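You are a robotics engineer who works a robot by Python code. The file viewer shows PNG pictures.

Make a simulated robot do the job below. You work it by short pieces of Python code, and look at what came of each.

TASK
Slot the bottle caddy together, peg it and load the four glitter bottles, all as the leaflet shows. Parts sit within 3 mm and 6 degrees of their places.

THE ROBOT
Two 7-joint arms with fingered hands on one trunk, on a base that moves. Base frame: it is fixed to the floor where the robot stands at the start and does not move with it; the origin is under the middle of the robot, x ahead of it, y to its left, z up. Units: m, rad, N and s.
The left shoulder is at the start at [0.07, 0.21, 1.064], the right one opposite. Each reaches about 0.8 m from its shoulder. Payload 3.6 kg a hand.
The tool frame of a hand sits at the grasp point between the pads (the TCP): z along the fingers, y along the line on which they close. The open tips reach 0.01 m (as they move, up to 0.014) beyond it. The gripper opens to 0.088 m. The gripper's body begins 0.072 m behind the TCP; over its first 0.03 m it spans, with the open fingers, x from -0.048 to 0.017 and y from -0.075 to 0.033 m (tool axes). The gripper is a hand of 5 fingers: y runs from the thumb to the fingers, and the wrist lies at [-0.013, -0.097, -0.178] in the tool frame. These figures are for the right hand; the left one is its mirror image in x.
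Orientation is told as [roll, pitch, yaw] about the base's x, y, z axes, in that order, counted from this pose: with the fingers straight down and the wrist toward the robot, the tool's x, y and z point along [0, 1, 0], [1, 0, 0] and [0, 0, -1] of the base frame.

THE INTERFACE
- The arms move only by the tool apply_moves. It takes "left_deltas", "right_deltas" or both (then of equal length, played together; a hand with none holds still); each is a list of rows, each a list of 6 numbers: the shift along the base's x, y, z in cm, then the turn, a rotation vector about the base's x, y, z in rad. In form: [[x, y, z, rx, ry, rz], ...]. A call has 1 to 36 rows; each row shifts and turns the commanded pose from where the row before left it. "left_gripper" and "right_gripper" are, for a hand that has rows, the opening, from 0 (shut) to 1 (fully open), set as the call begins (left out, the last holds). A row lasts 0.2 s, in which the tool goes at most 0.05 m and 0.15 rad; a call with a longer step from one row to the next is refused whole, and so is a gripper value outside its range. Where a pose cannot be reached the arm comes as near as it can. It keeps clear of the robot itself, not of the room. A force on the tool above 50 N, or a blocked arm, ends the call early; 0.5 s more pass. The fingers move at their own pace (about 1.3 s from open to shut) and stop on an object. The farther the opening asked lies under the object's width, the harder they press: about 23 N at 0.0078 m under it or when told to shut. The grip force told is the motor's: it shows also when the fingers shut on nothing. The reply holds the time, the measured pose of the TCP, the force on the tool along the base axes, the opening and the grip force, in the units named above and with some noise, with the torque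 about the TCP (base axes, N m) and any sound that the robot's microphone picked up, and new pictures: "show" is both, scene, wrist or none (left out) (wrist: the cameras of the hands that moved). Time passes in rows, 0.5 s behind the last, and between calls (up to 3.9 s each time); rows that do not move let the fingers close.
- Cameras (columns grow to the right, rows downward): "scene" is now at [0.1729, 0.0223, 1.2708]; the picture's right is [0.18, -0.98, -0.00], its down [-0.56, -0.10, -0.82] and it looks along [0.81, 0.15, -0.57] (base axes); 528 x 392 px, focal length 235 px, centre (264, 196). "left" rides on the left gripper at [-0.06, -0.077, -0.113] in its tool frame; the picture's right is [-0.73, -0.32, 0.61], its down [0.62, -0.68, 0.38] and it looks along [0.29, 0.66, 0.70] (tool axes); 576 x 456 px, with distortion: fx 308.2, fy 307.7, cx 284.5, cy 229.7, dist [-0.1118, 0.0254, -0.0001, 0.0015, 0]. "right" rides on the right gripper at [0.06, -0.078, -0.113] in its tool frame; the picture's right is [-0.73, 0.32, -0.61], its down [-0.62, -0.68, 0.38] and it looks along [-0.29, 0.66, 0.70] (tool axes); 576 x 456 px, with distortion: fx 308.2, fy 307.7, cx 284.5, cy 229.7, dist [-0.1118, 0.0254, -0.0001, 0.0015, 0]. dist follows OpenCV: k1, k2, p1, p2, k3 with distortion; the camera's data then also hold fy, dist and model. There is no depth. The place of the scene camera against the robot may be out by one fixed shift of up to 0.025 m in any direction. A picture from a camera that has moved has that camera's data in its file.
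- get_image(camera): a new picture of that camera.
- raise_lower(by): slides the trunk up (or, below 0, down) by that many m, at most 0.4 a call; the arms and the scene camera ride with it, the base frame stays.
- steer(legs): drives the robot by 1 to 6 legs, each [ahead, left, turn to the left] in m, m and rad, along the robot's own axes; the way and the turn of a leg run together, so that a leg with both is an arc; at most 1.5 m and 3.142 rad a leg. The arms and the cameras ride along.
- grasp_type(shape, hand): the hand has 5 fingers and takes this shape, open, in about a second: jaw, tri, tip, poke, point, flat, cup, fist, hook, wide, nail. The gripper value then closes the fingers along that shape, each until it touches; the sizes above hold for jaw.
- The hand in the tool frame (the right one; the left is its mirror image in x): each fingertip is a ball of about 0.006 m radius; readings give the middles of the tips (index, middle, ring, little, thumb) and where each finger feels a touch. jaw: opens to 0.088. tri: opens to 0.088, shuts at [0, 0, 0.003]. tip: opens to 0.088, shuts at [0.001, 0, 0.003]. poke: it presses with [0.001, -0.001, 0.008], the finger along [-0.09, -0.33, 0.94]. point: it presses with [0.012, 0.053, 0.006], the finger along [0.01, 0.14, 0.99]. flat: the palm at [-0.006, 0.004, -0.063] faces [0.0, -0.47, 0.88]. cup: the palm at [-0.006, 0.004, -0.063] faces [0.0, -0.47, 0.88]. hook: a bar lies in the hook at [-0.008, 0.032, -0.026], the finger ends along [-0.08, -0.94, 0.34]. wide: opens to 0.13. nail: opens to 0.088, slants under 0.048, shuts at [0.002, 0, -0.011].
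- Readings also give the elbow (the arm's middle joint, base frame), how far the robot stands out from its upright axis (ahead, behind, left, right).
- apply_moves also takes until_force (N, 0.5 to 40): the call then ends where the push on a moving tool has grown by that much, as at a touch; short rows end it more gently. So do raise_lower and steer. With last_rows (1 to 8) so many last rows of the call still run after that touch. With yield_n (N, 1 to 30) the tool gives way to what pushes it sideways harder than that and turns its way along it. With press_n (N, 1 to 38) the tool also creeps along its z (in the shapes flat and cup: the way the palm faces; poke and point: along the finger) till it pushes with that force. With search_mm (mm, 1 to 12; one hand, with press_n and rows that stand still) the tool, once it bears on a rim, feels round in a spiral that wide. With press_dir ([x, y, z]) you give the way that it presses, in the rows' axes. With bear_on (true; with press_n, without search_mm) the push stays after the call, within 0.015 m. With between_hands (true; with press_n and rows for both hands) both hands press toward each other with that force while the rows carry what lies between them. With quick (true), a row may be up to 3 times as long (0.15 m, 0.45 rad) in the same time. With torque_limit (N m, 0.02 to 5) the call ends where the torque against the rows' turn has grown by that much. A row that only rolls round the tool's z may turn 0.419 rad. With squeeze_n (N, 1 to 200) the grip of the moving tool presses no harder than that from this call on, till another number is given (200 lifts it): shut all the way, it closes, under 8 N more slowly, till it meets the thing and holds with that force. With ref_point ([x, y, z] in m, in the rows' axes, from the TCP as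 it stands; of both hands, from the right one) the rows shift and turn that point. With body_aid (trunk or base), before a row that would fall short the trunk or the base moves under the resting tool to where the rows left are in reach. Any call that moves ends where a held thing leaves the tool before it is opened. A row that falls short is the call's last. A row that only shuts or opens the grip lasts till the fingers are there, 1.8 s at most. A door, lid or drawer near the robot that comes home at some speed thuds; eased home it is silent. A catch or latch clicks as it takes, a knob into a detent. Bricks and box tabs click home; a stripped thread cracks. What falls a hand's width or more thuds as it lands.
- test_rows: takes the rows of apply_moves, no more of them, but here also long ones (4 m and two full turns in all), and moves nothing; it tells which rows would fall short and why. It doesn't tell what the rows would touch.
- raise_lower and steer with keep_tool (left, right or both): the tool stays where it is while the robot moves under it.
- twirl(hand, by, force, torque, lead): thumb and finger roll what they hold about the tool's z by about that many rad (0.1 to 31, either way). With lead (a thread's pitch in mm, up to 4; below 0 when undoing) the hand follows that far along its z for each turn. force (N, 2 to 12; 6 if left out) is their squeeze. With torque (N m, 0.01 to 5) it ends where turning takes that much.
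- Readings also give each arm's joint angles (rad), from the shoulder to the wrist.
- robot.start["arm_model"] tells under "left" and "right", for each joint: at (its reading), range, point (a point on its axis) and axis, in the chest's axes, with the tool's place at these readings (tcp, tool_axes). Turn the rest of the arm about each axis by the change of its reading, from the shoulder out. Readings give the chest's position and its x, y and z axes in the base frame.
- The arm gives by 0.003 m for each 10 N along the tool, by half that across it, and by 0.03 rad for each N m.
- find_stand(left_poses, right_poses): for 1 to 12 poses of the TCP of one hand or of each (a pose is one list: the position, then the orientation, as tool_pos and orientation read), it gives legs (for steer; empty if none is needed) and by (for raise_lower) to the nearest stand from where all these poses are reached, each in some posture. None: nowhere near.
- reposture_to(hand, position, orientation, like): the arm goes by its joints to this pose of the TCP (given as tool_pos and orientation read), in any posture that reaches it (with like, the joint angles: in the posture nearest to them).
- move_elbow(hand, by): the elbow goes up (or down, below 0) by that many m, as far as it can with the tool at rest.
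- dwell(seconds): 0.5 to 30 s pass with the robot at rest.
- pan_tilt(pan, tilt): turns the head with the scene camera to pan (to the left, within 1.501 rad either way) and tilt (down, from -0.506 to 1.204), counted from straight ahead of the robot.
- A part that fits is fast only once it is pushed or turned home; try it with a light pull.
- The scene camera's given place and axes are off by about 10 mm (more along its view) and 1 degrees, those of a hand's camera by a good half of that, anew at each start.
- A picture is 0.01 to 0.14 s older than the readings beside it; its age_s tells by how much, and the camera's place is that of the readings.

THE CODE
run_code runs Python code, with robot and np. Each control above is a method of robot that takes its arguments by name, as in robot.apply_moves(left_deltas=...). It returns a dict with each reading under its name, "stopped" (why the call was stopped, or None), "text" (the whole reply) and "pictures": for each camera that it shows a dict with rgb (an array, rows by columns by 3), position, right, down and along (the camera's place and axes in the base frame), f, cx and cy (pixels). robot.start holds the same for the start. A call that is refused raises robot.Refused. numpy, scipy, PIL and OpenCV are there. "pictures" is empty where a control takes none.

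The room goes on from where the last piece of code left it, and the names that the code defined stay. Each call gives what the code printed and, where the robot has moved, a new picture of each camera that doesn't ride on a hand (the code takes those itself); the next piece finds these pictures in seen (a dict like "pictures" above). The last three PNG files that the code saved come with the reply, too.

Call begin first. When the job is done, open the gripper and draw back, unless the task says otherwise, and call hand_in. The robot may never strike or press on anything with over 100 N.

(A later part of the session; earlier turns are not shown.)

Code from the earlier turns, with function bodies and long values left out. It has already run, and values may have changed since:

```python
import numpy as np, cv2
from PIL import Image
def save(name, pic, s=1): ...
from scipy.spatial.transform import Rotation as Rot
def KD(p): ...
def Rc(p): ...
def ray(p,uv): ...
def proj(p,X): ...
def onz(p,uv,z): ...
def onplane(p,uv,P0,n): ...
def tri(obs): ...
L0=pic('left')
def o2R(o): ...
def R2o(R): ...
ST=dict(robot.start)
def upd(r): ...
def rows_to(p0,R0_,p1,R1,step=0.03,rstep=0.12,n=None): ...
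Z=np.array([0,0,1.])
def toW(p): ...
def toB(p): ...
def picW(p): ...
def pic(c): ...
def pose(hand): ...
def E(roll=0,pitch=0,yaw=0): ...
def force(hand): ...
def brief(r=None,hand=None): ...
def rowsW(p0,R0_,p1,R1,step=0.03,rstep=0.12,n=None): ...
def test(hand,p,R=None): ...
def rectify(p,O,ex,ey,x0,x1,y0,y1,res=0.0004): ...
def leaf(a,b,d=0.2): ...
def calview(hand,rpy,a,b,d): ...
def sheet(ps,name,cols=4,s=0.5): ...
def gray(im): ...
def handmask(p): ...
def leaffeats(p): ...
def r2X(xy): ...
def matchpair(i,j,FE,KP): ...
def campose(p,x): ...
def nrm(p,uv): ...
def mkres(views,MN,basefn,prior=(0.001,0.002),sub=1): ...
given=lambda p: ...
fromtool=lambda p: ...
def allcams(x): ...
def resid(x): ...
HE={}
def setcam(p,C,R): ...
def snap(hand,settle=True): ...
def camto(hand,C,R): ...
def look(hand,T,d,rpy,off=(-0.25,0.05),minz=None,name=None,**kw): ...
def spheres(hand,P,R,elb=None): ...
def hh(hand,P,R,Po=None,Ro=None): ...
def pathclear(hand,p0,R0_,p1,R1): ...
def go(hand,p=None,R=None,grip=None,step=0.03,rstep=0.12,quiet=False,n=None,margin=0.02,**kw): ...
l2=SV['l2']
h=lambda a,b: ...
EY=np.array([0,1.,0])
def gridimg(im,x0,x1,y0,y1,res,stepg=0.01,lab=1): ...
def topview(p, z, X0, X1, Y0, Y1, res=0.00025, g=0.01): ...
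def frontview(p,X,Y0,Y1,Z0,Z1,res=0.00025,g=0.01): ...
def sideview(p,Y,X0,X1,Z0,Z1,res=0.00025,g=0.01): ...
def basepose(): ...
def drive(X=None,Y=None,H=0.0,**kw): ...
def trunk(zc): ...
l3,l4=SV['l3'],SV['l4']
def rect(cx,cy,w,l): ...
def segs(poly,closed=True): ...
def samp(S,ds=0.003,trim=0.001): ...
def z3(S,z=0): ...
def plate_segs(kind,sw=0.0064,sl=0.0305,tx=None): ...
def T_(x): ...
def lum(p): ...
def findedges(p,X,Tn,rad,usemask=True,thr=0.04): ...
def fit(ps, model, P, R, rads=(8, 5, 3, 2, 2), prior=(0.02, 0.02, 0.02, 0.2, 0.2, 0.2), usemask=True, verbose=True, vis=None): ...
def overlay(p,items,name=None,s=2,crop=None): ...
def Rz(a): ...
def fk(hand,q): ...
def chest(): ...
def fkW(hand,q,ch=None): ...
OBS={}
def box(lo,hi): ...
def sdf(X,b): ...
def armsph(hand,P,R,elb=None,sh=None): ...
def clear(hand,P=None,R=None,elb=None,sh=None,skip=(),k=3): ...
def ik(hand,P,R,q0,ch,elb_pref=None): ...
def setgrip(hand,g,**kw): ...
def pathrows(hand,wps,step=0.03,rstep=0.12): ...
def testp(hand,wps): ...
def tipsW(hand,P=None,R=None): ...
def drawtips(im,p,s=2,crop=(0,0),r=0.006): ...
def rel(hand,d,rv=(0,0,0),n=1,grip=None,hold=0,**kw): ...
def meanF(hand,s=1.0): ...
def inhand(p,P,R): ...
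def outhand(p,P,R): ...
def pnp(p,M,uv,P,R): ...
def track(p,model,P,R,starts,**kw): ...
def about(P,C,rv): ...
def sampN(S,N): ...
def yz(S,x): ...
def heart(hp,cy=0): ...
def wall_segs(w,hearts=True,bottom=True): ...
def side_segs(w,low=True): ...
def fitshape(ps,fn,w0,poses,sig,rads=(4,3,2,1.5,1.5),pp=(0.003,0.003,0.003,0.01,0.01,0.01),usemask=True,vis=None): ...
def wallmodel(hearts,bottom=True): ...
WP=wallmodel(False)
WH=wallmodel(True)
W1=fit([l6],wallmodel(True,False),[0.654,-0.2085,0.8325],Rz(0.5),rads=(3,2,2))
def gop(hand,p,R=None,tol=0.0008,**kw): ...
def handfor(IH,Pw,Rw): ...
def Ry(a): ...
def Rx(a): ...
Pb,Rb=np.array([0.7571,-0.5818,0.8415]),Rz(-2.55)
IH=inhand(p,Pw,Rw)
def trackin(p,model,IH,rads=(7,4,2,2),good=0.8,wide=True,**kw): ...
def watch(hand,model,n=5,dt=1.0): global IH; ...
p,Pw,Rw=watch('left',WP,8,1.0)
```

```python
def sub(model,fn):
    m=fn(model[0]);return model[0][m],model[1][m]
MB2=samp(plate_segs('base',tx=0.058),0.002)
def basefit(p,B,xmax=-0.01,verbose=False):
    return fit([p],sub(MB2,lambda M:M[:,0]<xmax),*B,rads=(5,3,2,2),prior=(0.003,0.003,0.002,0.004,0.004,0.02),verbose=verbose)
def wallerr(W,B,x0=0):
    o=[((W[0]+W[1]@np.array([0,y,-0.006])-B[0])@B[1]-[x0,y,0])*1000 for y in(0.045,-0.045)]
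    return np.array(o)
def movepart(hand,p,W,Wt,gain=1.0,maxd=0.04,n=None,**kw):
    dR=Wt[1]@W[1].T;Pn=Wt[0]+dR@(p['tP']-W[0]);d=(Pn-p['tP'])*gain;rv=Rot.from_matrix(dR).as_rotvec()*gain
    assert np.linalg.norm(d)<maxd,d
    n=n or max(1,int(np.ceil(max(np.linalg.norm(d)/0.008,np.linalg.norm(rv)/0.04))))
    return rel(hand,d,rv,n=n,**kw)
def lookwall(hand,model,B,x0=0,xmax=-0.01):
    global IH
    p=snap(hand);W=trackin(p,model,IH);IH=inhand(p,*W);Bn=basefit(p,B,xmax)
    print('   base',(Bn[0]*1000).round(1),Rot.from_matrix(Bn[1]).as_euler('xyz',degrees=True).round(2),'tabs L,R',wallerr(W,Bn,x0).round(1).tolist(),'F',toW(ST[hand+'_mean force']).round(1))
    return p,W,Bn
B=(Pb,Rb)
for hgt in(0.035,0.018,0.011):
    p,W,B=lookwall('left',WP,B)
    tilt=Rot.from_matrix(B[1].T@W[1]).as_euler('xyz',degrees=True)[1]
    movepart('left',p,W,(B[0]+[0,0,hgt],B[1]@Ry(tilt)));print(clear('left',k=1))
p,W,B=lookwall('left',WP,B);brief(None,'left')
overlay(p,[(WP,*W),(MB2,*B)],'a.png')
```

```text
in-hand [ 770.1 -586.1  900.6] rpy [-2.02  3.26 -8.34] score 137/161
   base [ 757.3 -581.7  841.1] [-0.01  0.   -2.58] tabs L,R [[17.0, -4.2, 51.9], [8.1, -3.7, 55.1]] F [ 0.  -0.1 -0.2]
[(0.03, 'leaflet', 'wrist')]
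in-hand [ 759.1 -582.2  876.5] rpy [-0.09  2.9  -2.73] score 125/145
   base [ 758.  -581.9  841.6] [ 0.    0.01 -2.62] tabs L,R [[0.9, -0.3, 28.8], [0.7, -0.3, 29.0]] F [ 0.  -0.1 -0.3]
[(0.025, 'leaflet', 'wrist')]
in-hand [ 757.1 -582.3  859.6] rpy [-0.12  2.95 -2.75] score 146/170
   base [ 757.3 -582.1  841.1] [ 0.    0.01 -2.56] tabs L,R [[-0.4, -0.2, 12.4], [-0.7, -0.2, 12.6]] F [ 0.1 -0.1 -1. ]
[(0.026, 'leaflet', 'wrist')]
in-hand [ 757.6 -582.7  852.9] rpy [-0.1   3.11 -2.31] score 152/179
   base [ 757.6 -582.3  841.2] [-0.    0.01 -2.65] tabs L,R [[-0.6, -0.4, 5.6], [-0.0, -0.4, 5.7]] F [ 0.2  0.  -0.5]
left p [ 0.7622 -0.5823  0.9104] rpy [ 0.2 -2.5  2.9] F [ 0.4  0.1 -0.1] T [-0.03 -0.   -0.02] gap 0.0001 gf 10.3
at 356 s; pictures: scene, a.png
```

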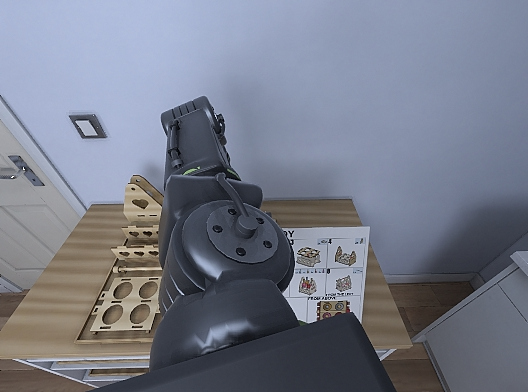

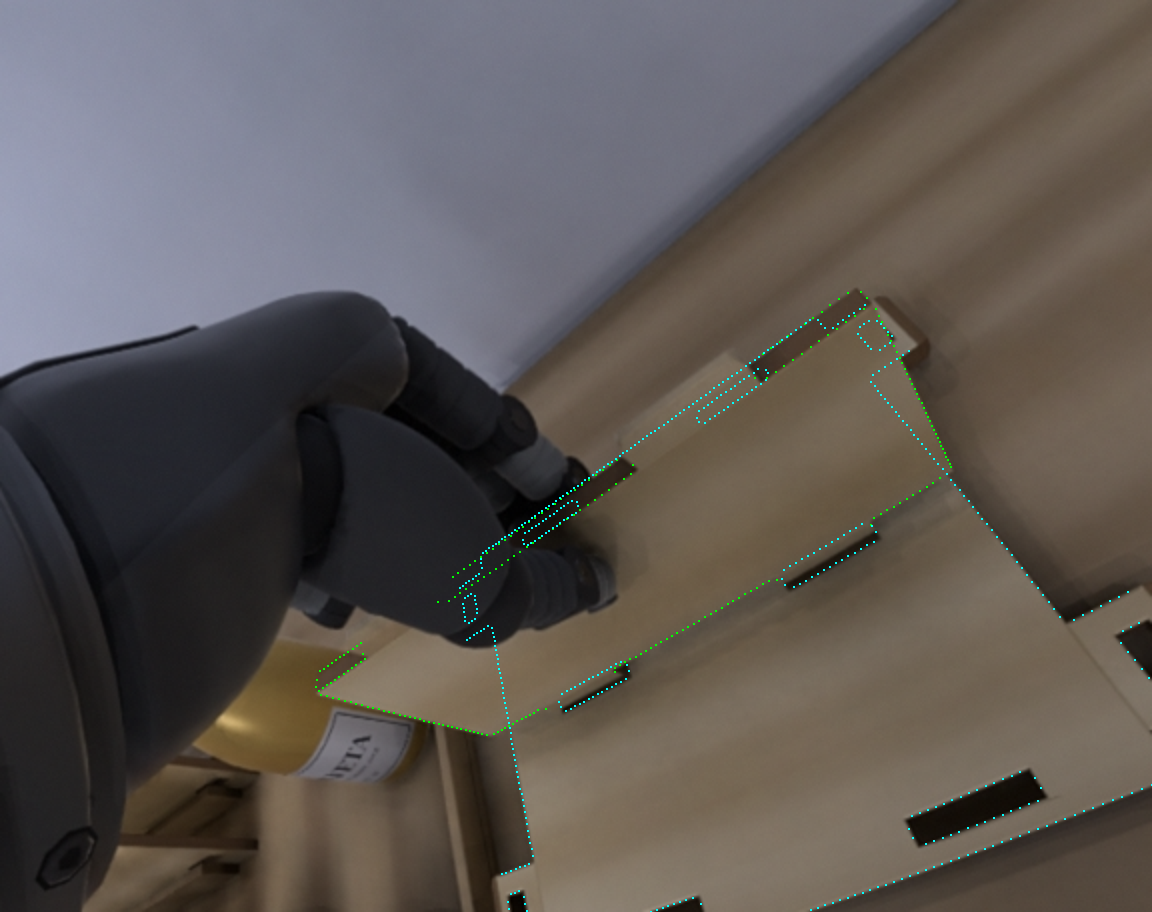

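```python
r=rel('left',[0.0002,0.0003,-0.0095],n=5,until_force=3);brief(r,'left')
p,W,B=lookwall('left',WP,B)
print(r['text'][:400])
```

```text
left p [ 0.7615 -0.5814  0.9004] rpy [ 0.2 -2.5  2.9] F [-0.2  0.3 -1.1] T [ 0.02 -0.    0.04] gap 0.0001 gf 9.8
left_touch [[-0.0081, -0.0002, 0.0028], [0.0069, 0.002, 0.003], None, None, [-0.0003, -0.0053, 0.0034]]
in-hand [ 757.5 -581.2  842.7] rpy [-0.12  2.88 -2.47] score 153/184
   base [ 756.9 -581.1  841.5] [-0.01  0.02 -2.6 ] tabs L,R [[0.1, -0.0, -4.9], [0.4, -0.0, -4.7]] F [ 0.4 -0.3 -0.2]
time: 357.6
left_tool_pos: [0.958, 0.0107, 0.9004]
left_orientation: [0.003, -0.043, 0.714]
left_force: [-0.3, 0.1, -1.1]
left_wrist_torque: [0.02, 0.01, 0.04]
left_finger_gap: 0.0001
left_gripper_force: 9.8
left_shape: tri
left_fingertips: [[-0.0082, 0.004, 0.0041], [0.0065, 0.0061, 0.0028], [0.0202, -0.0042, -0.0552], [0.0304, -0.0046, -0.0594], [-0.0015, -0.0089, 0.0026]]
left_touch: [[-0.0081,
at 358 s; pictures: scene
```

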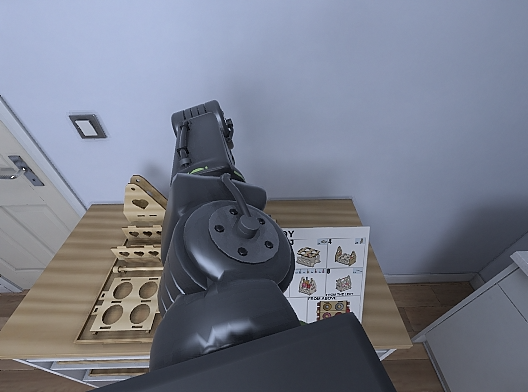

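```python
def heard(r):
    ls=[l for l in r['text'].split('\n') if not l.startswith(('left_','right_','time','trunk','robot x','stands','chest','head'))]
    if ls: print('  >>',' | '.join(ls)[:500])
movepart('left',p,W,(W[0],B[1]@Ry(0.6)));print(clear('left',k=1))
r=rel('left',[0,0,-0.005],n=5,until_force=6);brief(r,'left');heard(r)
p,W,B=lookwall('left',WP,B)
```

```text
[(0.018, 'leaflet', 'fore')]
left p [ 0.7595 -0.5816  0.8989] rpy [ 0.1 -4.6  3. ] F [ 0.4 -0.8  5.5] T [0.05 0.02 0.  ] gap 0.0 gf 10.0
left_touch [[-0.0079, 0.0005, 0.0029], [0.0072, 0.0021, 0.0028], None, None, [-0.0009, -0.0061, 0.003]]
  >> left joints allow a turn about the tool's z of: [0.175, -2.269] | stops so far: 1, the hardest at 60 N
in-hand [ 757.8 -581.9  841.8] rpy [-0.03 -0.09 -2.83] score 115/149
   base [ 757.4 -582.   841.8] [-0.03  0.03 -2.54] tabs L,R [[0.6, 0.1, -6.0], [0.2, 0.1, -6.0]] F [ 0.3 -0.8  4.6]
at 361 s; pictures: scene
```

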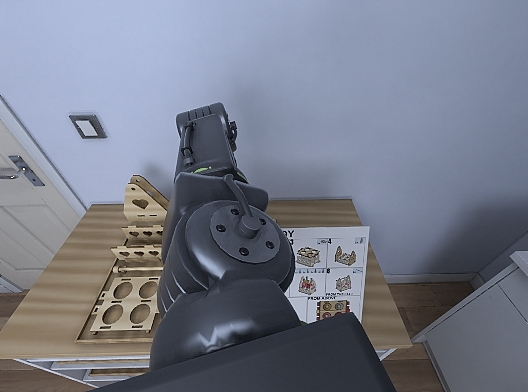

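```python
r=rel('left',[0,0,-0.003],n=3,until_force=5);brief(r,'left');heard(r)
print(meanF('left',0.5))
r=rel('left',[0,0,0.003],n=3);heard(r);print(meanF('left',0.5))
p,W,B=lookwall('left',WP,B)
r=rel('left',[0,0,0.004],n=4);heard(r);print(meanF('left',1.5))
p,W,B2=lookwall('left',WP,B)
```

```text
stop: stopped in row 3 (left hand): the force on the tool changed by as much as was asked; the commanded pose now lies on the row's line, as far along as the tool got
left p [ 0.76   -0.5815  0.8987] rpy [ 0.1 -4.5  3. ] F [ 0.3 -1.5  3.4] T [-0.05  0.03 -0.01] gap 0.0004 gf 10.0
STOPPED: stopped in row 3 (left hand): the force on the tool changed by as much as was asked; the commanded pose now lies on the row's line, as far along as the tool got
left_touch [[-0.0074, 0.0003, 0.0029], [0.0073, 0.0022, 0.0028], None, None, [-0.0011, -0.0056, 0.0029]]
  >> left joints allow a turn about the tool's z of: [0.175, -2.269] | stops so far: 1, the hardest at 60 N | stopped in row 3 (left hand): the force on the tool changed by as much as was asked; the commanded pose now lies on the row's line, as far along as the tool got
[-0.0611 -1.069   4.04  ]
  >> left joints allow a turn about the tool's z of: [0.349, -2.269] | stops so far: 1, the hardest at 60 N
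[-0.0167 -0.0377  0.25  ]
in-hand [ 757.9 -581.1  841.7] rpy [ 0.06  0.26 -2.26] score 113/145
   base [ 757.5 -581.5  841.9] [-0.02  0.04 -2.54] tabs L,R [[0.2, 0.5, -6.1], [0.6, 0.5, -6.2]] F [ 0.4 -0.1 -0.5]
  >> left joints allow a turn about the tool's z of: [0.349, -2.443] | stops so far: 1, the hardest at 60 N
[-0.0525  0.079  -0.6   ]
in-hand [ 758.6 -581.1  845.3] rpy [ 0.05  0.66 -2.29] score 159/189
   base [ 758.3 -581.6  841.5] [-0.01  0.03 -2.53] tabs L,R [[0.1, 0.5, -2.2], [0.5, 0.5, -2.3]] F [ 0.1  0.2 -0.7]
at 367 s; pictures: scene
```

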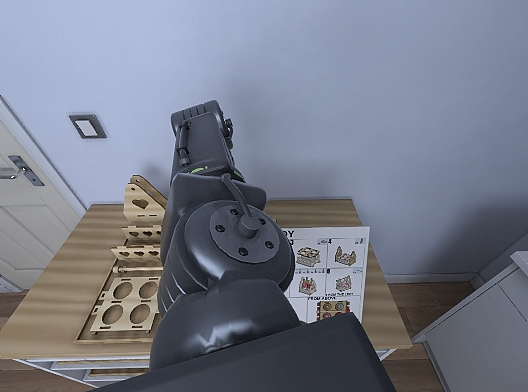

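```python
rel('left',[0,0,0.02],n=4)
go('left',[0.775,-0.585,1.0],E(0,0,0),quiet=True);print(clear('left',k=1))
go('left',[0.775,-0.60,1.10],E(0,0,0),quiet=True)
go('left',[0.74,-0.68,1.17],E(0,0,0),quiet=True);print(clear('left',k=1))
drive(0.05,-0.06,H=basepose()[2]);brief(None,'left')
go('left',[0.70,-0.19,1.10],E(0,0,0),quiet=True)
go('left',[0.70,-0.208,1.0],E(0,-4,0),quiet=True);print(clear('left',k=2))
p=snap('left');W=trackin(p,WP,IH);IH=inhand(p,*W)
W1n=fit([p],wallmodel(True,False),*W1,rads=(4,3,2,2))
overlay(p,[(WP,*W),(WH,*W1n)],'a.png')
```

```text
[(0.086, 'leaflet', 'wrist')]
[(0.176, 'leaflet', 'palm')]
base [ 0.047  -0.0541 -1.3172] None
left p [ 0.7137 -0.1413  1.1686] rpy [-0.1  0.2 -0. ] F [ 0.   0.5 -0.4] T [-0.02  0.03 -0.02] gap 0.0006 gf 9.4
[(0.047, 's1t', 'palm'), (0.054, 's1m', 'palm')]
in-hand [ 697.3 -205.8  942. ] rpy [ 2.36  2.14 -2.3 ] score 164/177
fit [ 654.6 -209.2  833.2] rpy [0.18 0.05 0.52] n 333 inl 321 med 0.14
at 379 s; pictures: scene, a.png
```

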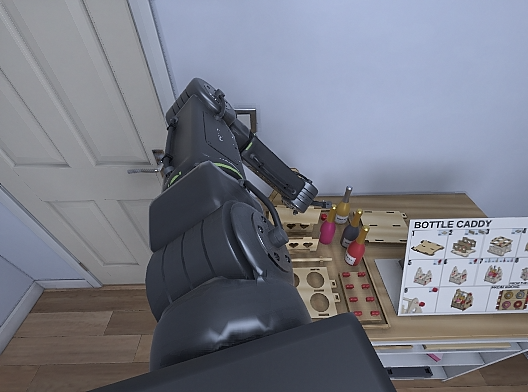

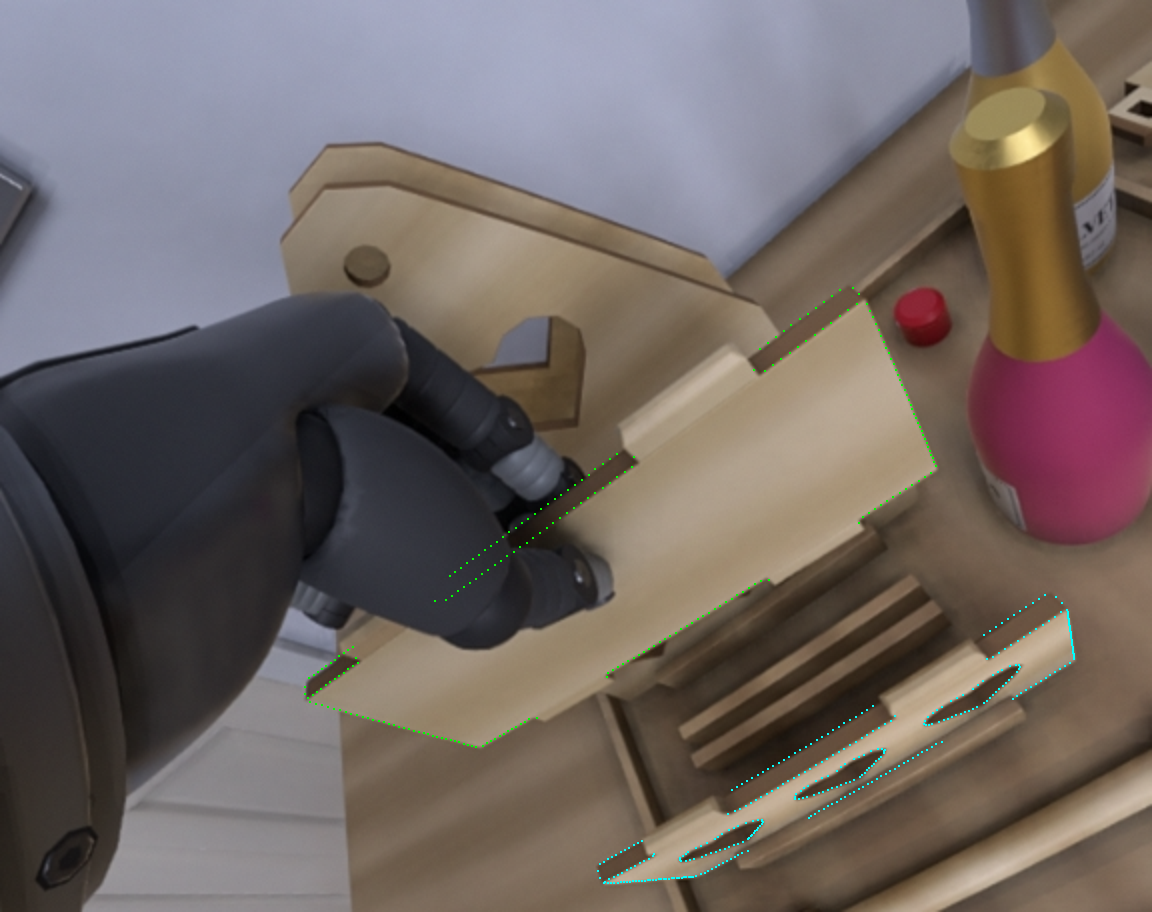

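```python
WH0=wallmodel(True,False)
def lookrack():
    global IH,W1n
    p=snap('left');W=trackin(p,WP,IH);IH=inhand(p,*W)
    W1n=fit([p],WH0,*W1n,rads=(5,3,2,2),prior=(0.003,0.003,0.002,0.004,0.004,0.01),verbose=False)
    T=(W1n[0]+Rz(0.52)@np.array([0.042,0,0]),Rz(0.52))
    print('   tabs',wallerr(W,T).round(1).tolist(),'F',toW(ST['left_mean force']).round(1));return p,W,T
for hgt in(0.08,0.05,0.028,0.025):
    p,W,T=lookrack();movepart('left',p,W,(T[0]+[0,0,hgt],T[1]),maxd=0.06)
p,W,T=lookrack()
e=wallerr(W,T)
if np.abs(e[:,0]).max()<1.2:
    r=rel('left',[-e[:,0].mean()/1000,0,-0.027],n=9,until_force=3)
    p,W,T=lookrack()
```

```text
in-hand [ 696.8 -205.5  942.4] rpy [ 2.36  2.68 -2.98] score 165/177
   tabs [[2.7, 3.6, 105.0], [-3.0, 3.8, 101.3]] F [ 0.2  0.2 -0.5]
in-hand [ 696.4 -209.2  913.7] rpy [-0.23  0.34  0.08] score 174/192
   tabs [[0.3, -0.2, 75.0], [-0.4, -0.2, 75.3]] F [-0.   0.1 -0.5]
in-hand [ 697.3 -209.2  882.4] rpy [-0.49 -1.41  2.34] score 154/180
   tabs [[-0.2, -0.7, 43.2], [2.7, -0.6, 44.0]] F [-0.  -0.2 -1.2]
in-hand [ 696.4 -207.9  861. ] rpy [0.8  0.35 0.44] score 146/185
   tabs [[-0.3, 0.7, 23.1], [-0.5, 0.7, 21.9]] F [-0.3 -0.1 -0.7]
in-hand [ 696.7 -208.   857.1] rpy [-0.14 -0.3  -0.66] score 152/190
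   tabs [[1.2, 0.2, 18.7], [-0.7, 0.3, 18.9]] F [ 0.   0.4 -0.5]
  stop: stopped in row 9 (left hand): the force on the tool changed by as much as was asked; the commanded pose now lies on the row's line, as far along as the tool got
in-hand [ 691.6 -208.   831.5] rpy [1.06 3.88 1.14] score 103/155
   tabs [[-5.6, -0.1, -6.3], [-4.7, -0.1, -7.9]] F [ 0.4 -0.6  0.4]
at 389 s; pictures: scene
```

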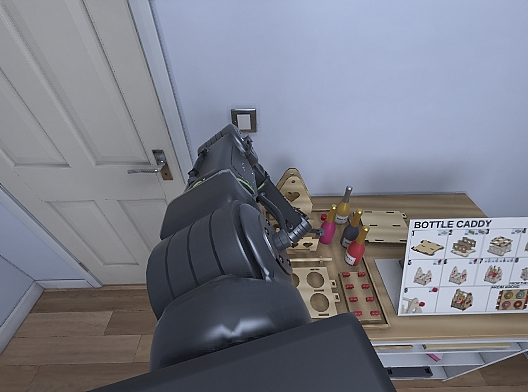

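```python
Wn=fit([p],wallmodel(False,False),T[0],T[1],rads=(5,3,2,2))
overlay(p,[(WP,*Wn)],'a.png')
```

```text
fit [ 696.9 -208.7  832.7] rpy [-0.07 -1.48  0.11] n 131 inl 117 med 0.1
at 389 s; pictures: a.png
```

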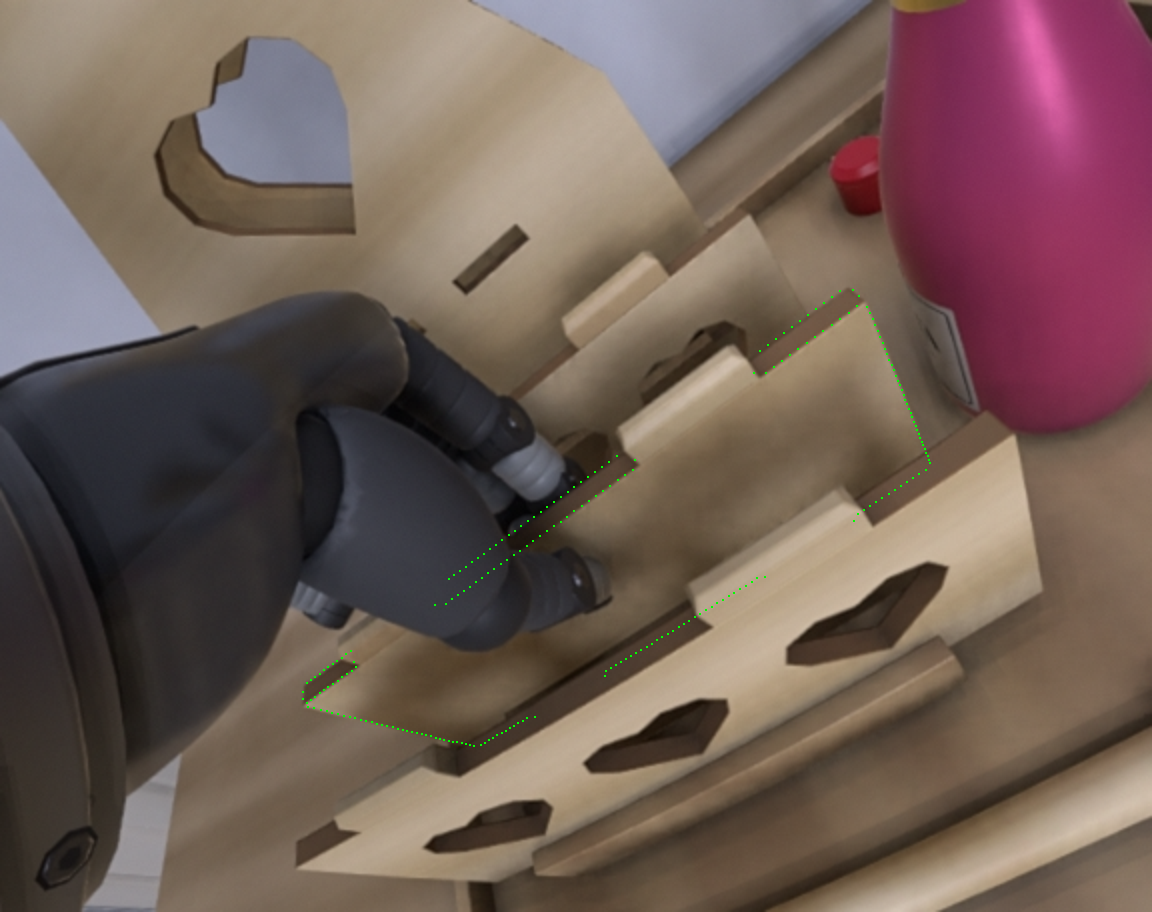

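```python
setgrip('left',0.2)
rel('left',[0,0,0.04],n=5)
OBS['w2']=box([.693,-0.294,0.82],[.701,-0.123,0.91])
go('left',[0.68,-0.20,1.12],E(0,0,0),quiet=True)
H=np.degrees(basepose()[2])
wps=[([0.62,-0.35,1.18],E(0,0,-30)),([0.40,-0.52,1.18],E(0,-10,H))]
print(testp('left',wps))
for p_,R_ in wps: go('left',p_,R_,quiet=True)
brief()
PL,RL=pose('left')
Rr=E(0,-35,H+75);print(Rr@HE['right'][1][:,2],RL[:,0])
C=PL-0.05*RL[:,2]-0.27*RL[:,0]+0.03*RL[:,1]
Pr=camto('right',C,Rr);print(Pr,test('right',Pr,Rr)[:200],min(pathclear('right',*pose('right'),Pr,Rr)))
```

```text
(8, 'every row is in reach')
left p [ 0.3971 -0.5203  1.1791] rpy [ -0.2 -10.3 -75.1] F [0.2 0.1 0.6] T [-0.04 -0.02  0.  ] gap 0.017 gf 0.0
right p [-0.0464 -0.5543  1.2793] rpy [ -0.2 -10.  -75.3] F [-0.6  0.5  0.6] T [0.   0.02 0.01] gap 0.0185 gf 0.0
[ 0.9359 -0.2952 -0.1923] [ 0.9664  0.2569 -0.0039]
[ 0.26   -0.666   1.1922] every row is in reach
right fingertips at the last pose, as now bent (base frame): [[0.623, -0.351, 1.198], [0.632, -0.362, 1.198], [0.64, -0.374, 1.201], [0.644, -0.387, 1.21], [0.606, -0.371, 1.181] 0.13243028400254553
at 399 s; pictures: scene
```

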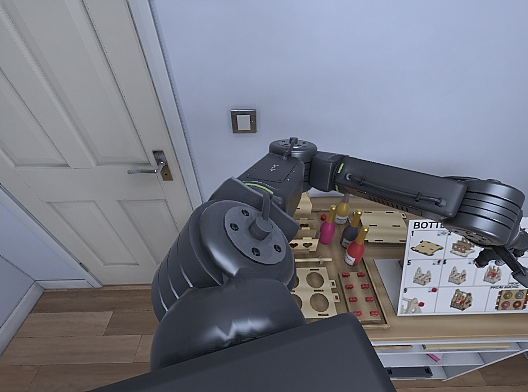

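```python
go('right',Pr,Rr,quiet=True)
def profile(res=0.0004):
    p=snap('right');P,R=pose('left')
    return np.array(gridimg(rectify(p,P,R[:,1],-R[:,2],-0.075,0.075,-0.02,0.10,res),-0.075,0.075,-0.02,0.10,res,0.02,1))
ims=[]
for sh,gs in(('tri',(1.0,0.6,0.3,0.08)),('nail',(0.6,0.3)),('tip',(0.3,)),('wide',(0.9,)),('hook',(1.0,))):
    upd(robot.grasp_type(shape=sh,hand='left'))
    for g in gs:
        setgrip('left',g,squeeze_n=200);ims.append(profile());print(sh,g,(np.array(ST['left_fingertips'])*1000).round(0).tolist())
sheet(ims,'a.png',3)
save('b.png',snap('right'),1.5)
```

```text
tri 1.0 [[-7.0, 51.0, 2.0], [7.0, 49.0, 4.0], [21.0, -6.0, -46.0], [29.0, -7.0, -52.0], [0.0, -51.0, 1.0]]
tri 0.6 [[-7.0, 33.0, 4.0], [7.0, 32.0, 3.0], [21.0, -6.0, -46.0], [29.0, -7.0, -52.0], [-0.0, -32.0, 2.0]]
tri 0.3 [[-7.0, 18.0, 4.0], [7.0, 19.0, 3.0], [21.0, -6.0, -46.0], [31.0, -6.0, -52.0], [-0.0, -20.0, 4.0]]
tri 0.08 [[-8.0, 9.0, 4.0], [8.0, 10.0, 2.0], [21.0, -6.0, -46.0], [30.0, -7.0, -52.0], [0.0, -10.0, 2.0]]
nail 0.6 [[-1.0, 33.0, -8.0], [7.0, -4.0, -38.0], [21.0, -6.0, -46.0], [30.0, -7.0, -52.0], [-0.0, -32.0, -8.0]]
nail 0.3 [[-2.0, 19.0, -10.0], [7.0, -4.0, -38.0], [21.0, -6.0, -46.0], [31.0, -7.0, -51.0], [-2.0, -20.0, -11.0]]
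tip 0.3 [[-0.0, 18.0, 4.0], [7.0, -4.0, -38.0], [20.0, -6.0, -47.0], [31.0, -7.0, -51.0], [0.0, -20.0, 2.0]]
wide 0.9 [[-4.0, 64.0, -7.0], [8.0, 63.0, -6.0], [23.0, 65.0, -9.0], [36.0, 61.0, -27.0], [0.0, -64.0, -7.0]]
hook 1.0 [[-8.0, 28.0, -14.0], [9.0, 32.0, -8.0], [24.0, 27.0, -14.0], [38.0, 18.0, -25.0], [-43.0, 41.0, -35.0]]
at 425 s; pictures: scene, a.png, b.png
```

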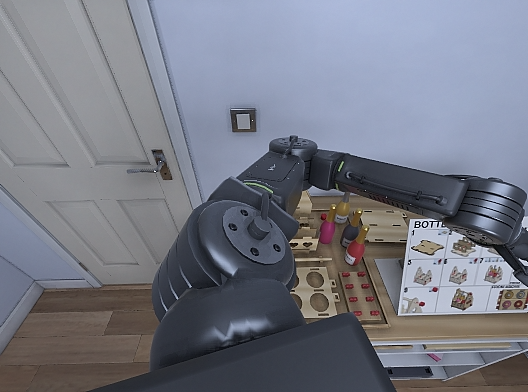

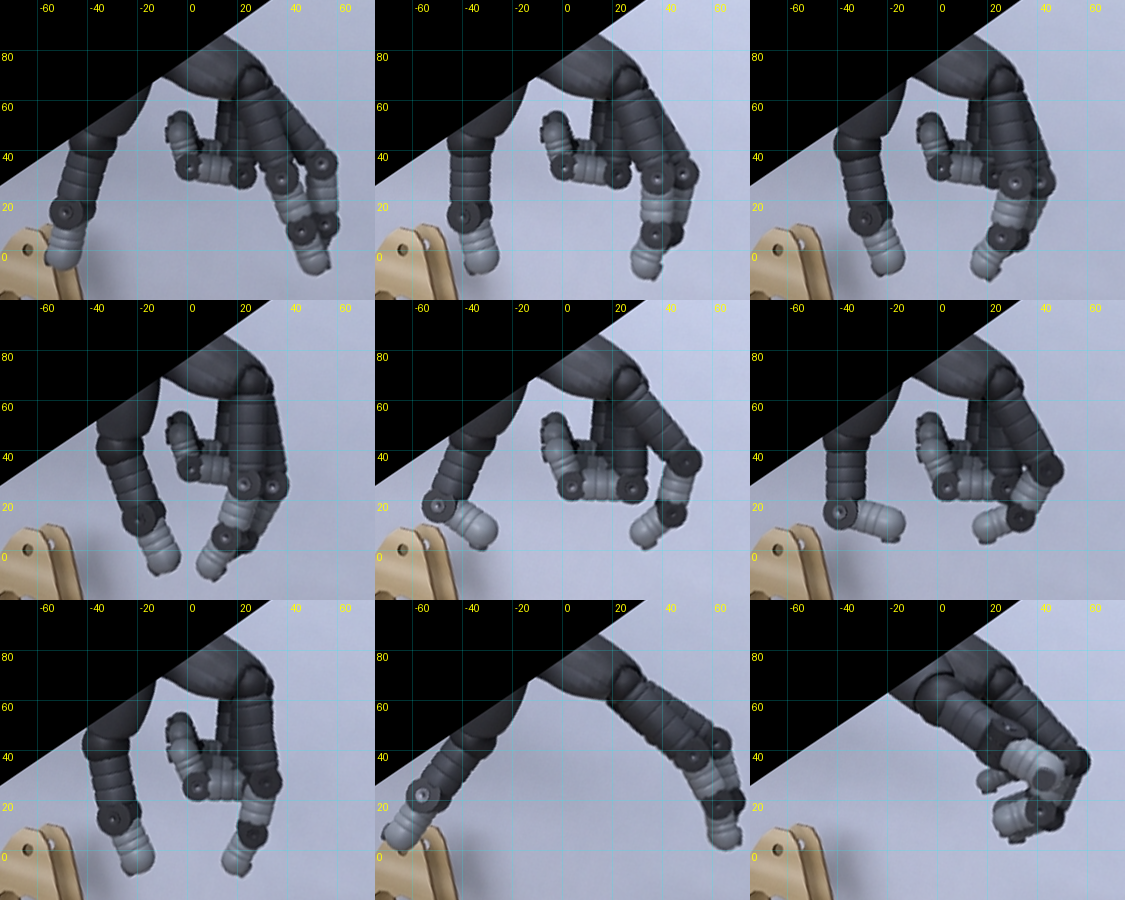

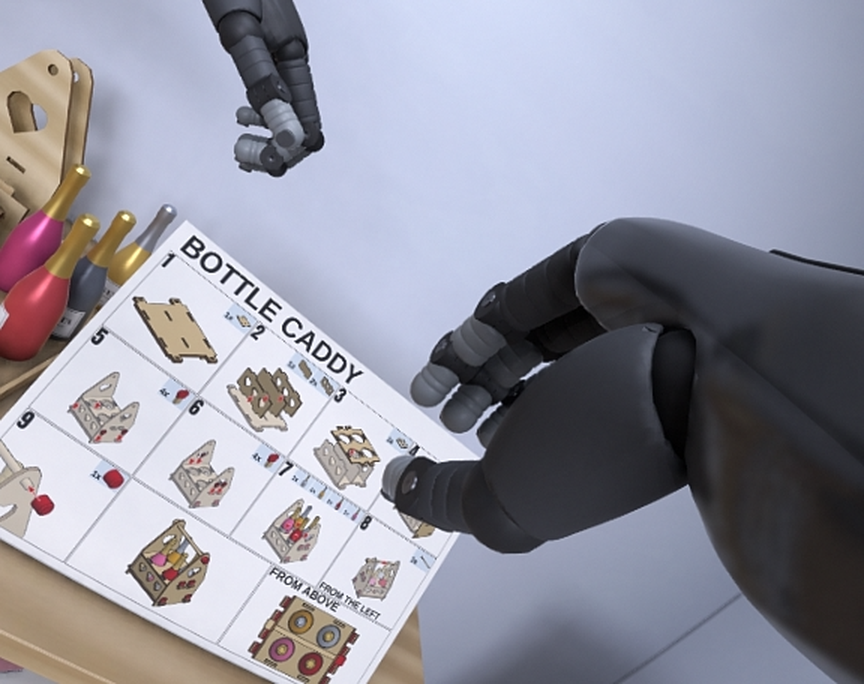

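```python
upd(robot.grasp_type(shape='tri',hand='left'));setgrip('left',0.1)
go('right',[-0.03,-0.56,1.26],E(0,-10,H),quiet=True)
drive(0.05,-0.66,H=basepose()[2]);brief()
wps=[([0.62,-1.02,1.2],E(0,-5,-50)),([0.76,-0.86,1.17],E(0,0,-20)),([0.80,-0.76,1.10],E(0,0,0)),([0.80,-0.74,0.93],E(12,0,0))]
print(testp('left',wps))
for p_,R_ in wps[:3]: go('left',p_,R_,quiet=True);print(clear('left',k=1))
go('left',[0.81,-0.75,1.0],E(8,0,0),quiet=True);print(clear('left',k=1))
go('left',[0.81,-0.74,0.90],E(15,0,0),quiet=True);print(clear('left',k=2),ST['left_joint angles'])
p=snap('left');save('a.png',p,2);print(p['position'])
```

```text
base [ 0.0549 -0.6691 -1.3182] None
left p [ 0.4018 -1.1373  1.1788] rpy [ -0.3 -10.5 -75.1] F [ 0.1 -0.5  0.1] T [ 0.02 -0.02  0.01] gap 0.0087 gf 0.1
right p [-0.0251 -1.1754  1.2613] rpy [ -0.3 -10.1 -75.6] F [ 0.2  0.1 -0.4] T [ 0.   -0.01 -0.01] gap 0.0185 gf 0.0
(13, 'every row is in reach')
[(0.165, 'leaflet', 'palm')]
[(0.152, 'wall', 'palm')]
[(0.121, 'wall', 'palm')]
[(0.106, 'wall', 'palm')]
[(0.064, 'leaflet', 'fore'), (0.102, 'table', 'palm')] [0.586, 1.384, -1.613, 1.126, 0.785, -0.688, 1.758]
[ 0.7234 -0.8241  0.9943]
at 444 s; pictures: scene, a.png
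```

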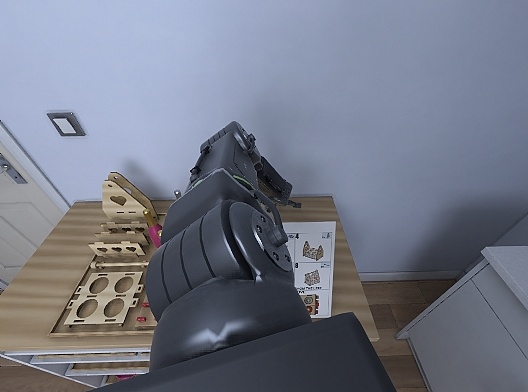

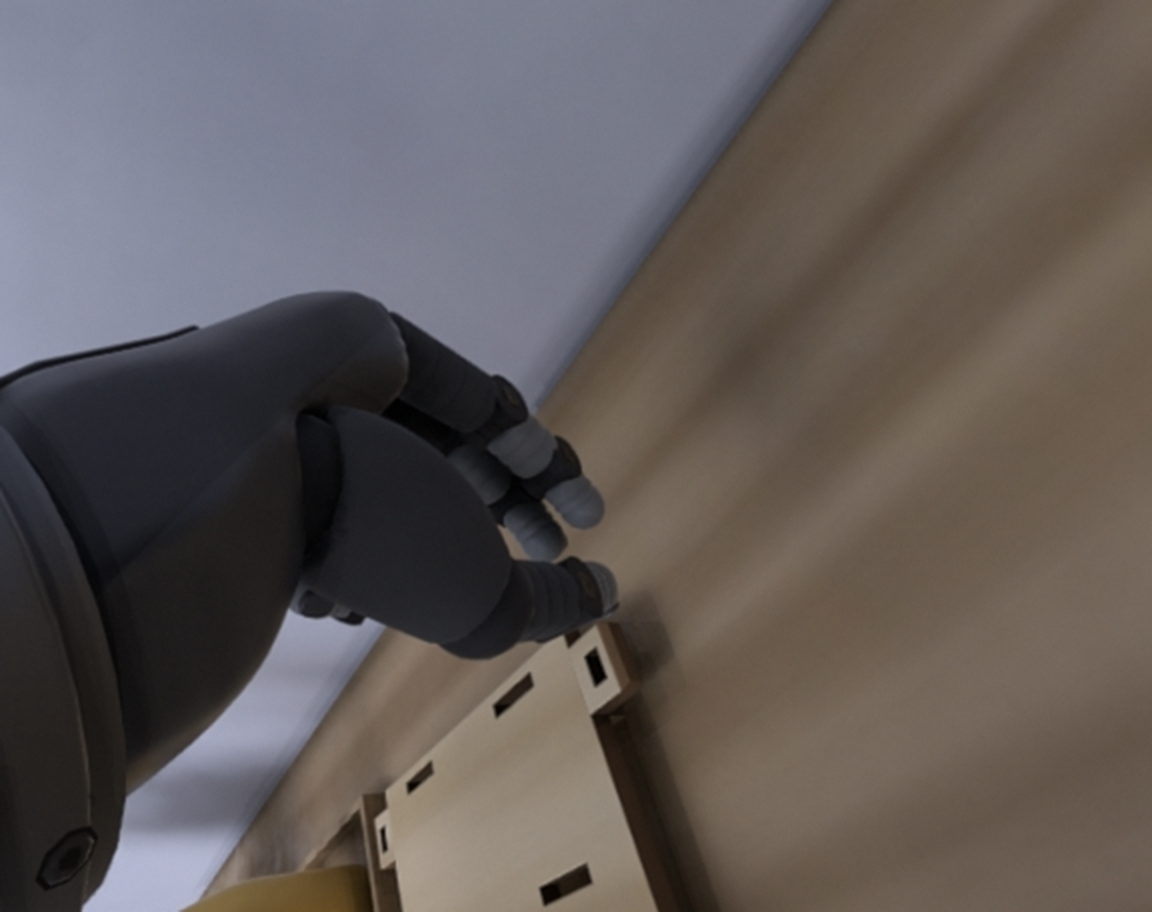

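```python
B=fit([p],MB2,*B,rads=(6,4,2,2),prior=(0.003,0.003,0.002,0.004,0.004,0.02))
im=rectify(p,B[0]+B[1]@np.array([0,-0.085,0]),B[1][:,0],Z,-0.03,0.10,-0.04,0.02,0.00015)
im=(255*(im/255.)**0.55).astype(np.uint8)
gridimg(im,-0.03,0.10,-0.04,0.02,0.00015).save('a.png')
ims=[]
for q in(l3,l4,l2):
    im=rectify(q,np.array([0.7481,-0.5847,0.8417]),-EY,Z,-0.13,0.02,-0.07,0.03,0.0004) if False else None
c=Image.fromarray((255*(picW(L0)['rgb']/255.)**0.6).astype(np.uint8)).crop((270,0,410,120)).resize((980,840),Image.BICUBIC);c.save('b.png')
```

```text
fit [ 757.6 -581.3  841.5] rpy [ 0.02  0.03 -2.49] n 275 inl 275 med 0.1
at 444 s; pictures: a.png, b.png
```

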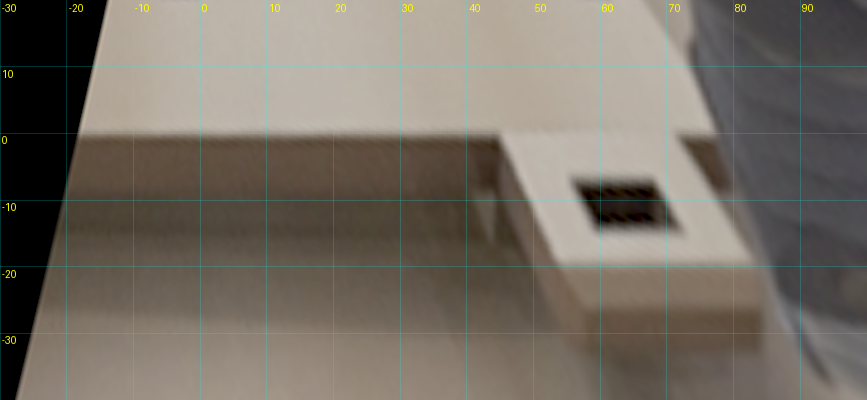

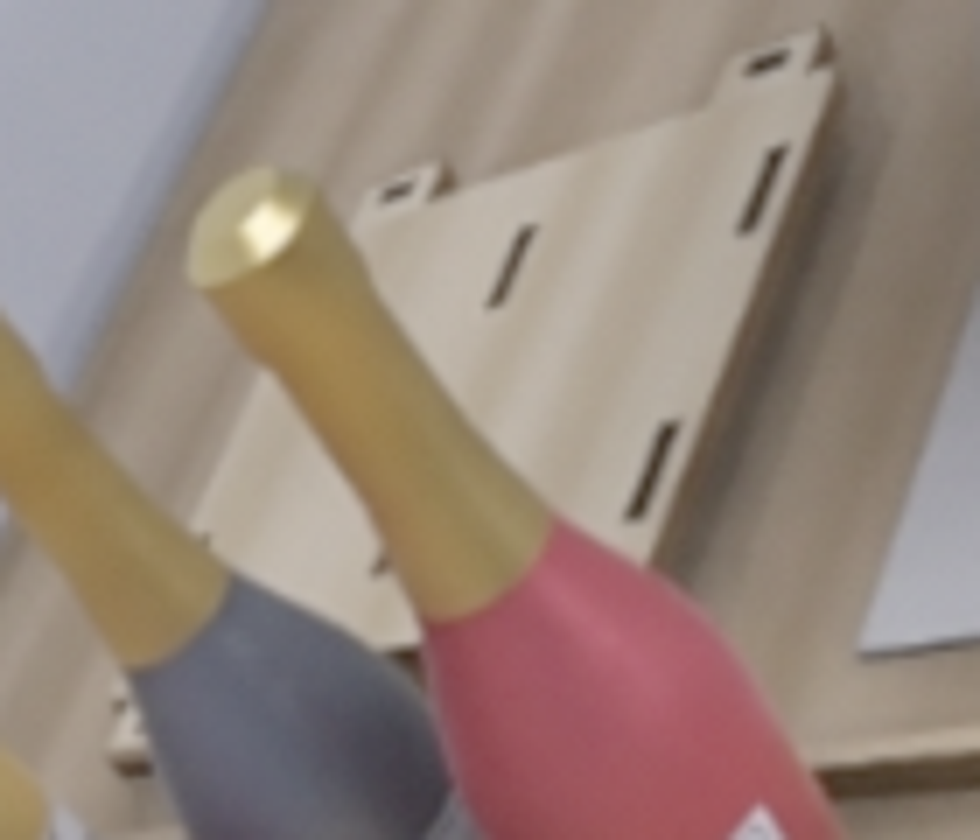

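```python
B=(np.array([0.7575,-0.5816,0.8415]),Rz(-2.52))
Rk=B[1]@E(0,35,-90)
Pk=B[0]+B[1]@np.array([0,-0.085-0.016+0.0152,0])+[0,0,0.0]
print(Pk)
wps=[([0.80,-0.72,1.0],E(0,0,-10)),([0.77,-0.70,1.0],E(0,15,-92)),(Pk+[0,0,0.06],Rk),(Pk,Rk),(Pk+[0,0.027,0],Rk),([0.757,-0.585,0.95],Rk),([0.757,-0.585,1.0],E(0,0,-92)),([0.74,-0.585,1.22],E(0,0,-92))]
print(testp('left',wps))
ch=chest()
for P_,R_ in wps[2:]:
    q,e=ik('left',np.array(P_),R_,np.array([0.6,1.3,-1.6,1.1,1.5,-0.8,-0.3]),ch);pp,r,pts,_=fkW('left',q,ch)
    print('err %.2f'%e,q.round(2),pts[3].round(2),clear('left',pp,r,pts[3],pts[1],skip=('table',),k=1))
```

```text
[ 0.7537 -0.6673  0.8415]
(24, 'every row is in reach')
err 0.00 [ 0.29  1.44 -1.41  0.92  2.42 -0.66 -1.28] [ 0.57 -0.64  1.32] [(0.089, 'leaflet', 'cam')]
err 0.00 [ 0.15  1.13 -1.03  0.49  2.23 -0.79 -1.39] [ 0.55 -0.66  1.23] [(0.046, 'leaflet', 'fore')]
err 0.00 [ 0.06  1.14 -0.97  0.48  2.28 -0.79 -1.46] [ 0.54 -0.65  1.23] [(0.046, 'leaflet', 'fore')]
err 0.00 [ 0.69  1.64 -2.01  1.04  2.76 -0.63 -1.58] [ 0.57 -0.61  1.37] [(0.088, 'leaflet', 'cam')]
err 0.00 [ 2.04  2.16 -2.31  0.82  2.3  -1.22 -1.81] [ 0.51 -0.5   1.3 ] [(0.097, 'leaflet', 'cam')]
err 0.00 [ 1.27  2.33 -1.6   1.26  2.5  -1.32 -1.52] [ 0.47 -0.45  1.44] [(0.149, 'wall', 'wrist')]
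at 444 s; pictures: scene
```

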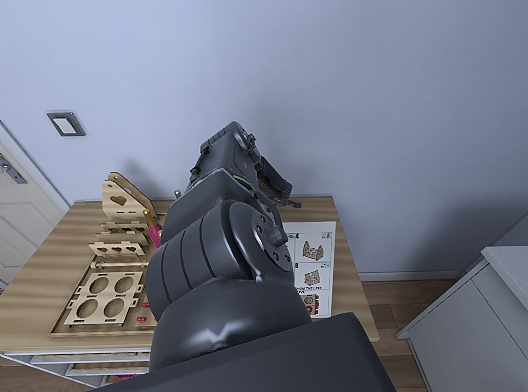

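```python
go('left',[0.80,-0.74,1.02],E(0,0,-10),quiet=True)
drive(0.075,-0.63,H=basepose()[2])
go('left',[0.77,-0.70,1.02],E(0,15,-92),grip=0.36,quiet=True);print(clear('left',k=2),ST['left_joint angles'])
go('left',Pk+[0,0,0.07],Rk,quiet=True);print(clear('left',k=2),ST['left_joint angles'])
s=gop('left',Pk+[0,0,0.015],Rk,step=0.012);print(clear('left',k=2),ST['left_joint angles'])
p=snap('left');B=fit([p],MB2,*B,rads=(6,4,2,2),prior=(0.003,0.003,0.002,0.004,0.004,0.02))
print(((tipsW('left',p['tP'],p['tR'])-B[0])@B[1]*1000).round(1))
drawtips(overlay(p,[(MB2,*B)]),p).save('a.png')
```

```text
base [ 0.0769 -0.6342 -1.3182] None
[(0.118, 'wall', 'wrist'), (0.125, 'leaflet', 'cam')] [-0.415, 1.901, -0.941, 1.281, 0.323, 0.661, 1.22]
[(0.085, 'leaflet', 'cam'), (0.099, 'table', 'palm')] [-0.511, 1.435, -0.328, 1.127, -1.225, 0.742, 2.232]
gop err [-0.1 -0.1 -0.5] [ 0.1 -0.3 -0.2]
[(0.045, 'table', 'palm'), (0.065, 'leaflet', 'fore')] [-0.197, 1.194, -0.421, 0.885, -1.447, 0.834, 2.142]
fit [ 757.8 -580.9  841.2] rpy [-0.01  0.01 -2.5 ] n 277 inl 277 med 0.06
[[  -7.3 -102.4   -0.4]
 [   6.7 -102.     0.1]
 [  20.5 -107.7   56.4]
 [  30.  -110.8   61.4]
 [   0.3  -67.4   25.3]]
at 458 s; pictures: scene, a.png
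```

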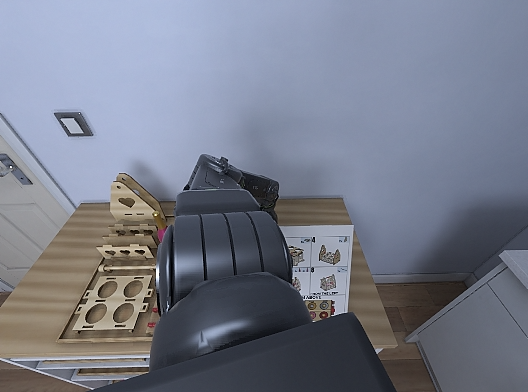

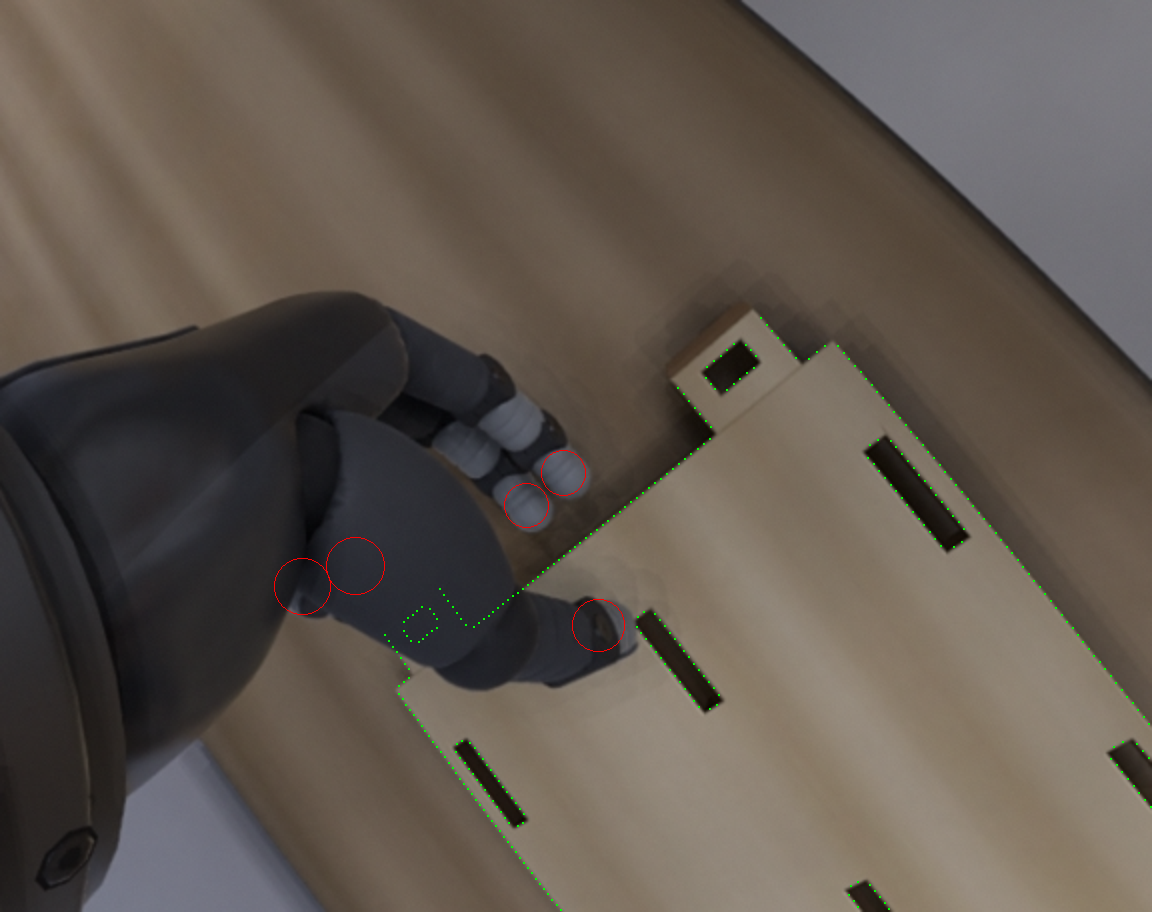

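```python
wps=[(Pk+[0,0.027,0],Rk),([0.757,-0.585,0.95],Rk),([0.757,-0.585,1.0],E(0,0,-92)),([0.73,-0.585,1.24],E(0,0,-92))]
print(testp('left',wps))
r=rel('left',[0,0,-0.02],n=10,until_force=1.5);brief(r,'left')
p=snap('left');B=fit([p],MB2,*B,rads=(6,4,2,2),prior=(0.003,0.003,0.002,0.004,0.004,0.02))
print(((tipsW('left',p['tP'],p['tR'])-B[0])@B[1]*1000).round(1),toW(ST['left_mean force']))
```

```text
(11, 'every row is in reach')
  stop: stopped in row 10 (left hand): the force on the tool changed by as much as was asked; the commanded pose now lies on the row's line, as far along as the tool got
left p [ 0.7544 -0.6666  0.8417] rpy [  0.3  35.1 -92.5] F [-0.   0.1  0.7] T [-0.02 -0.01  0.01] gap 0.0312 gf 0.2
STOPPED: stopped in row 10 (left hand): the force on the tool changed by as much as was asked; the commanded pose now lies on the row's line, as far along as the tool got
left_touch [[-0.0042, 0.0234, 0.0102], None, None, None, None]
fit [ 757.9 -581.   841.3] rpy [-0.04  0.   -2.49] n 248 inl 248 med 0.06
[[  -6.1 -103.   -15.8]
 [   7.3 -102.8  -16.1]
 [  21.  -107.5   40.9]
 [  30.6 -110.5   45.9]
 [   0.8  -67.1    9.8]] [0.1721 0.5127 1.15  ]
at 461 s; pictures: scene
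```

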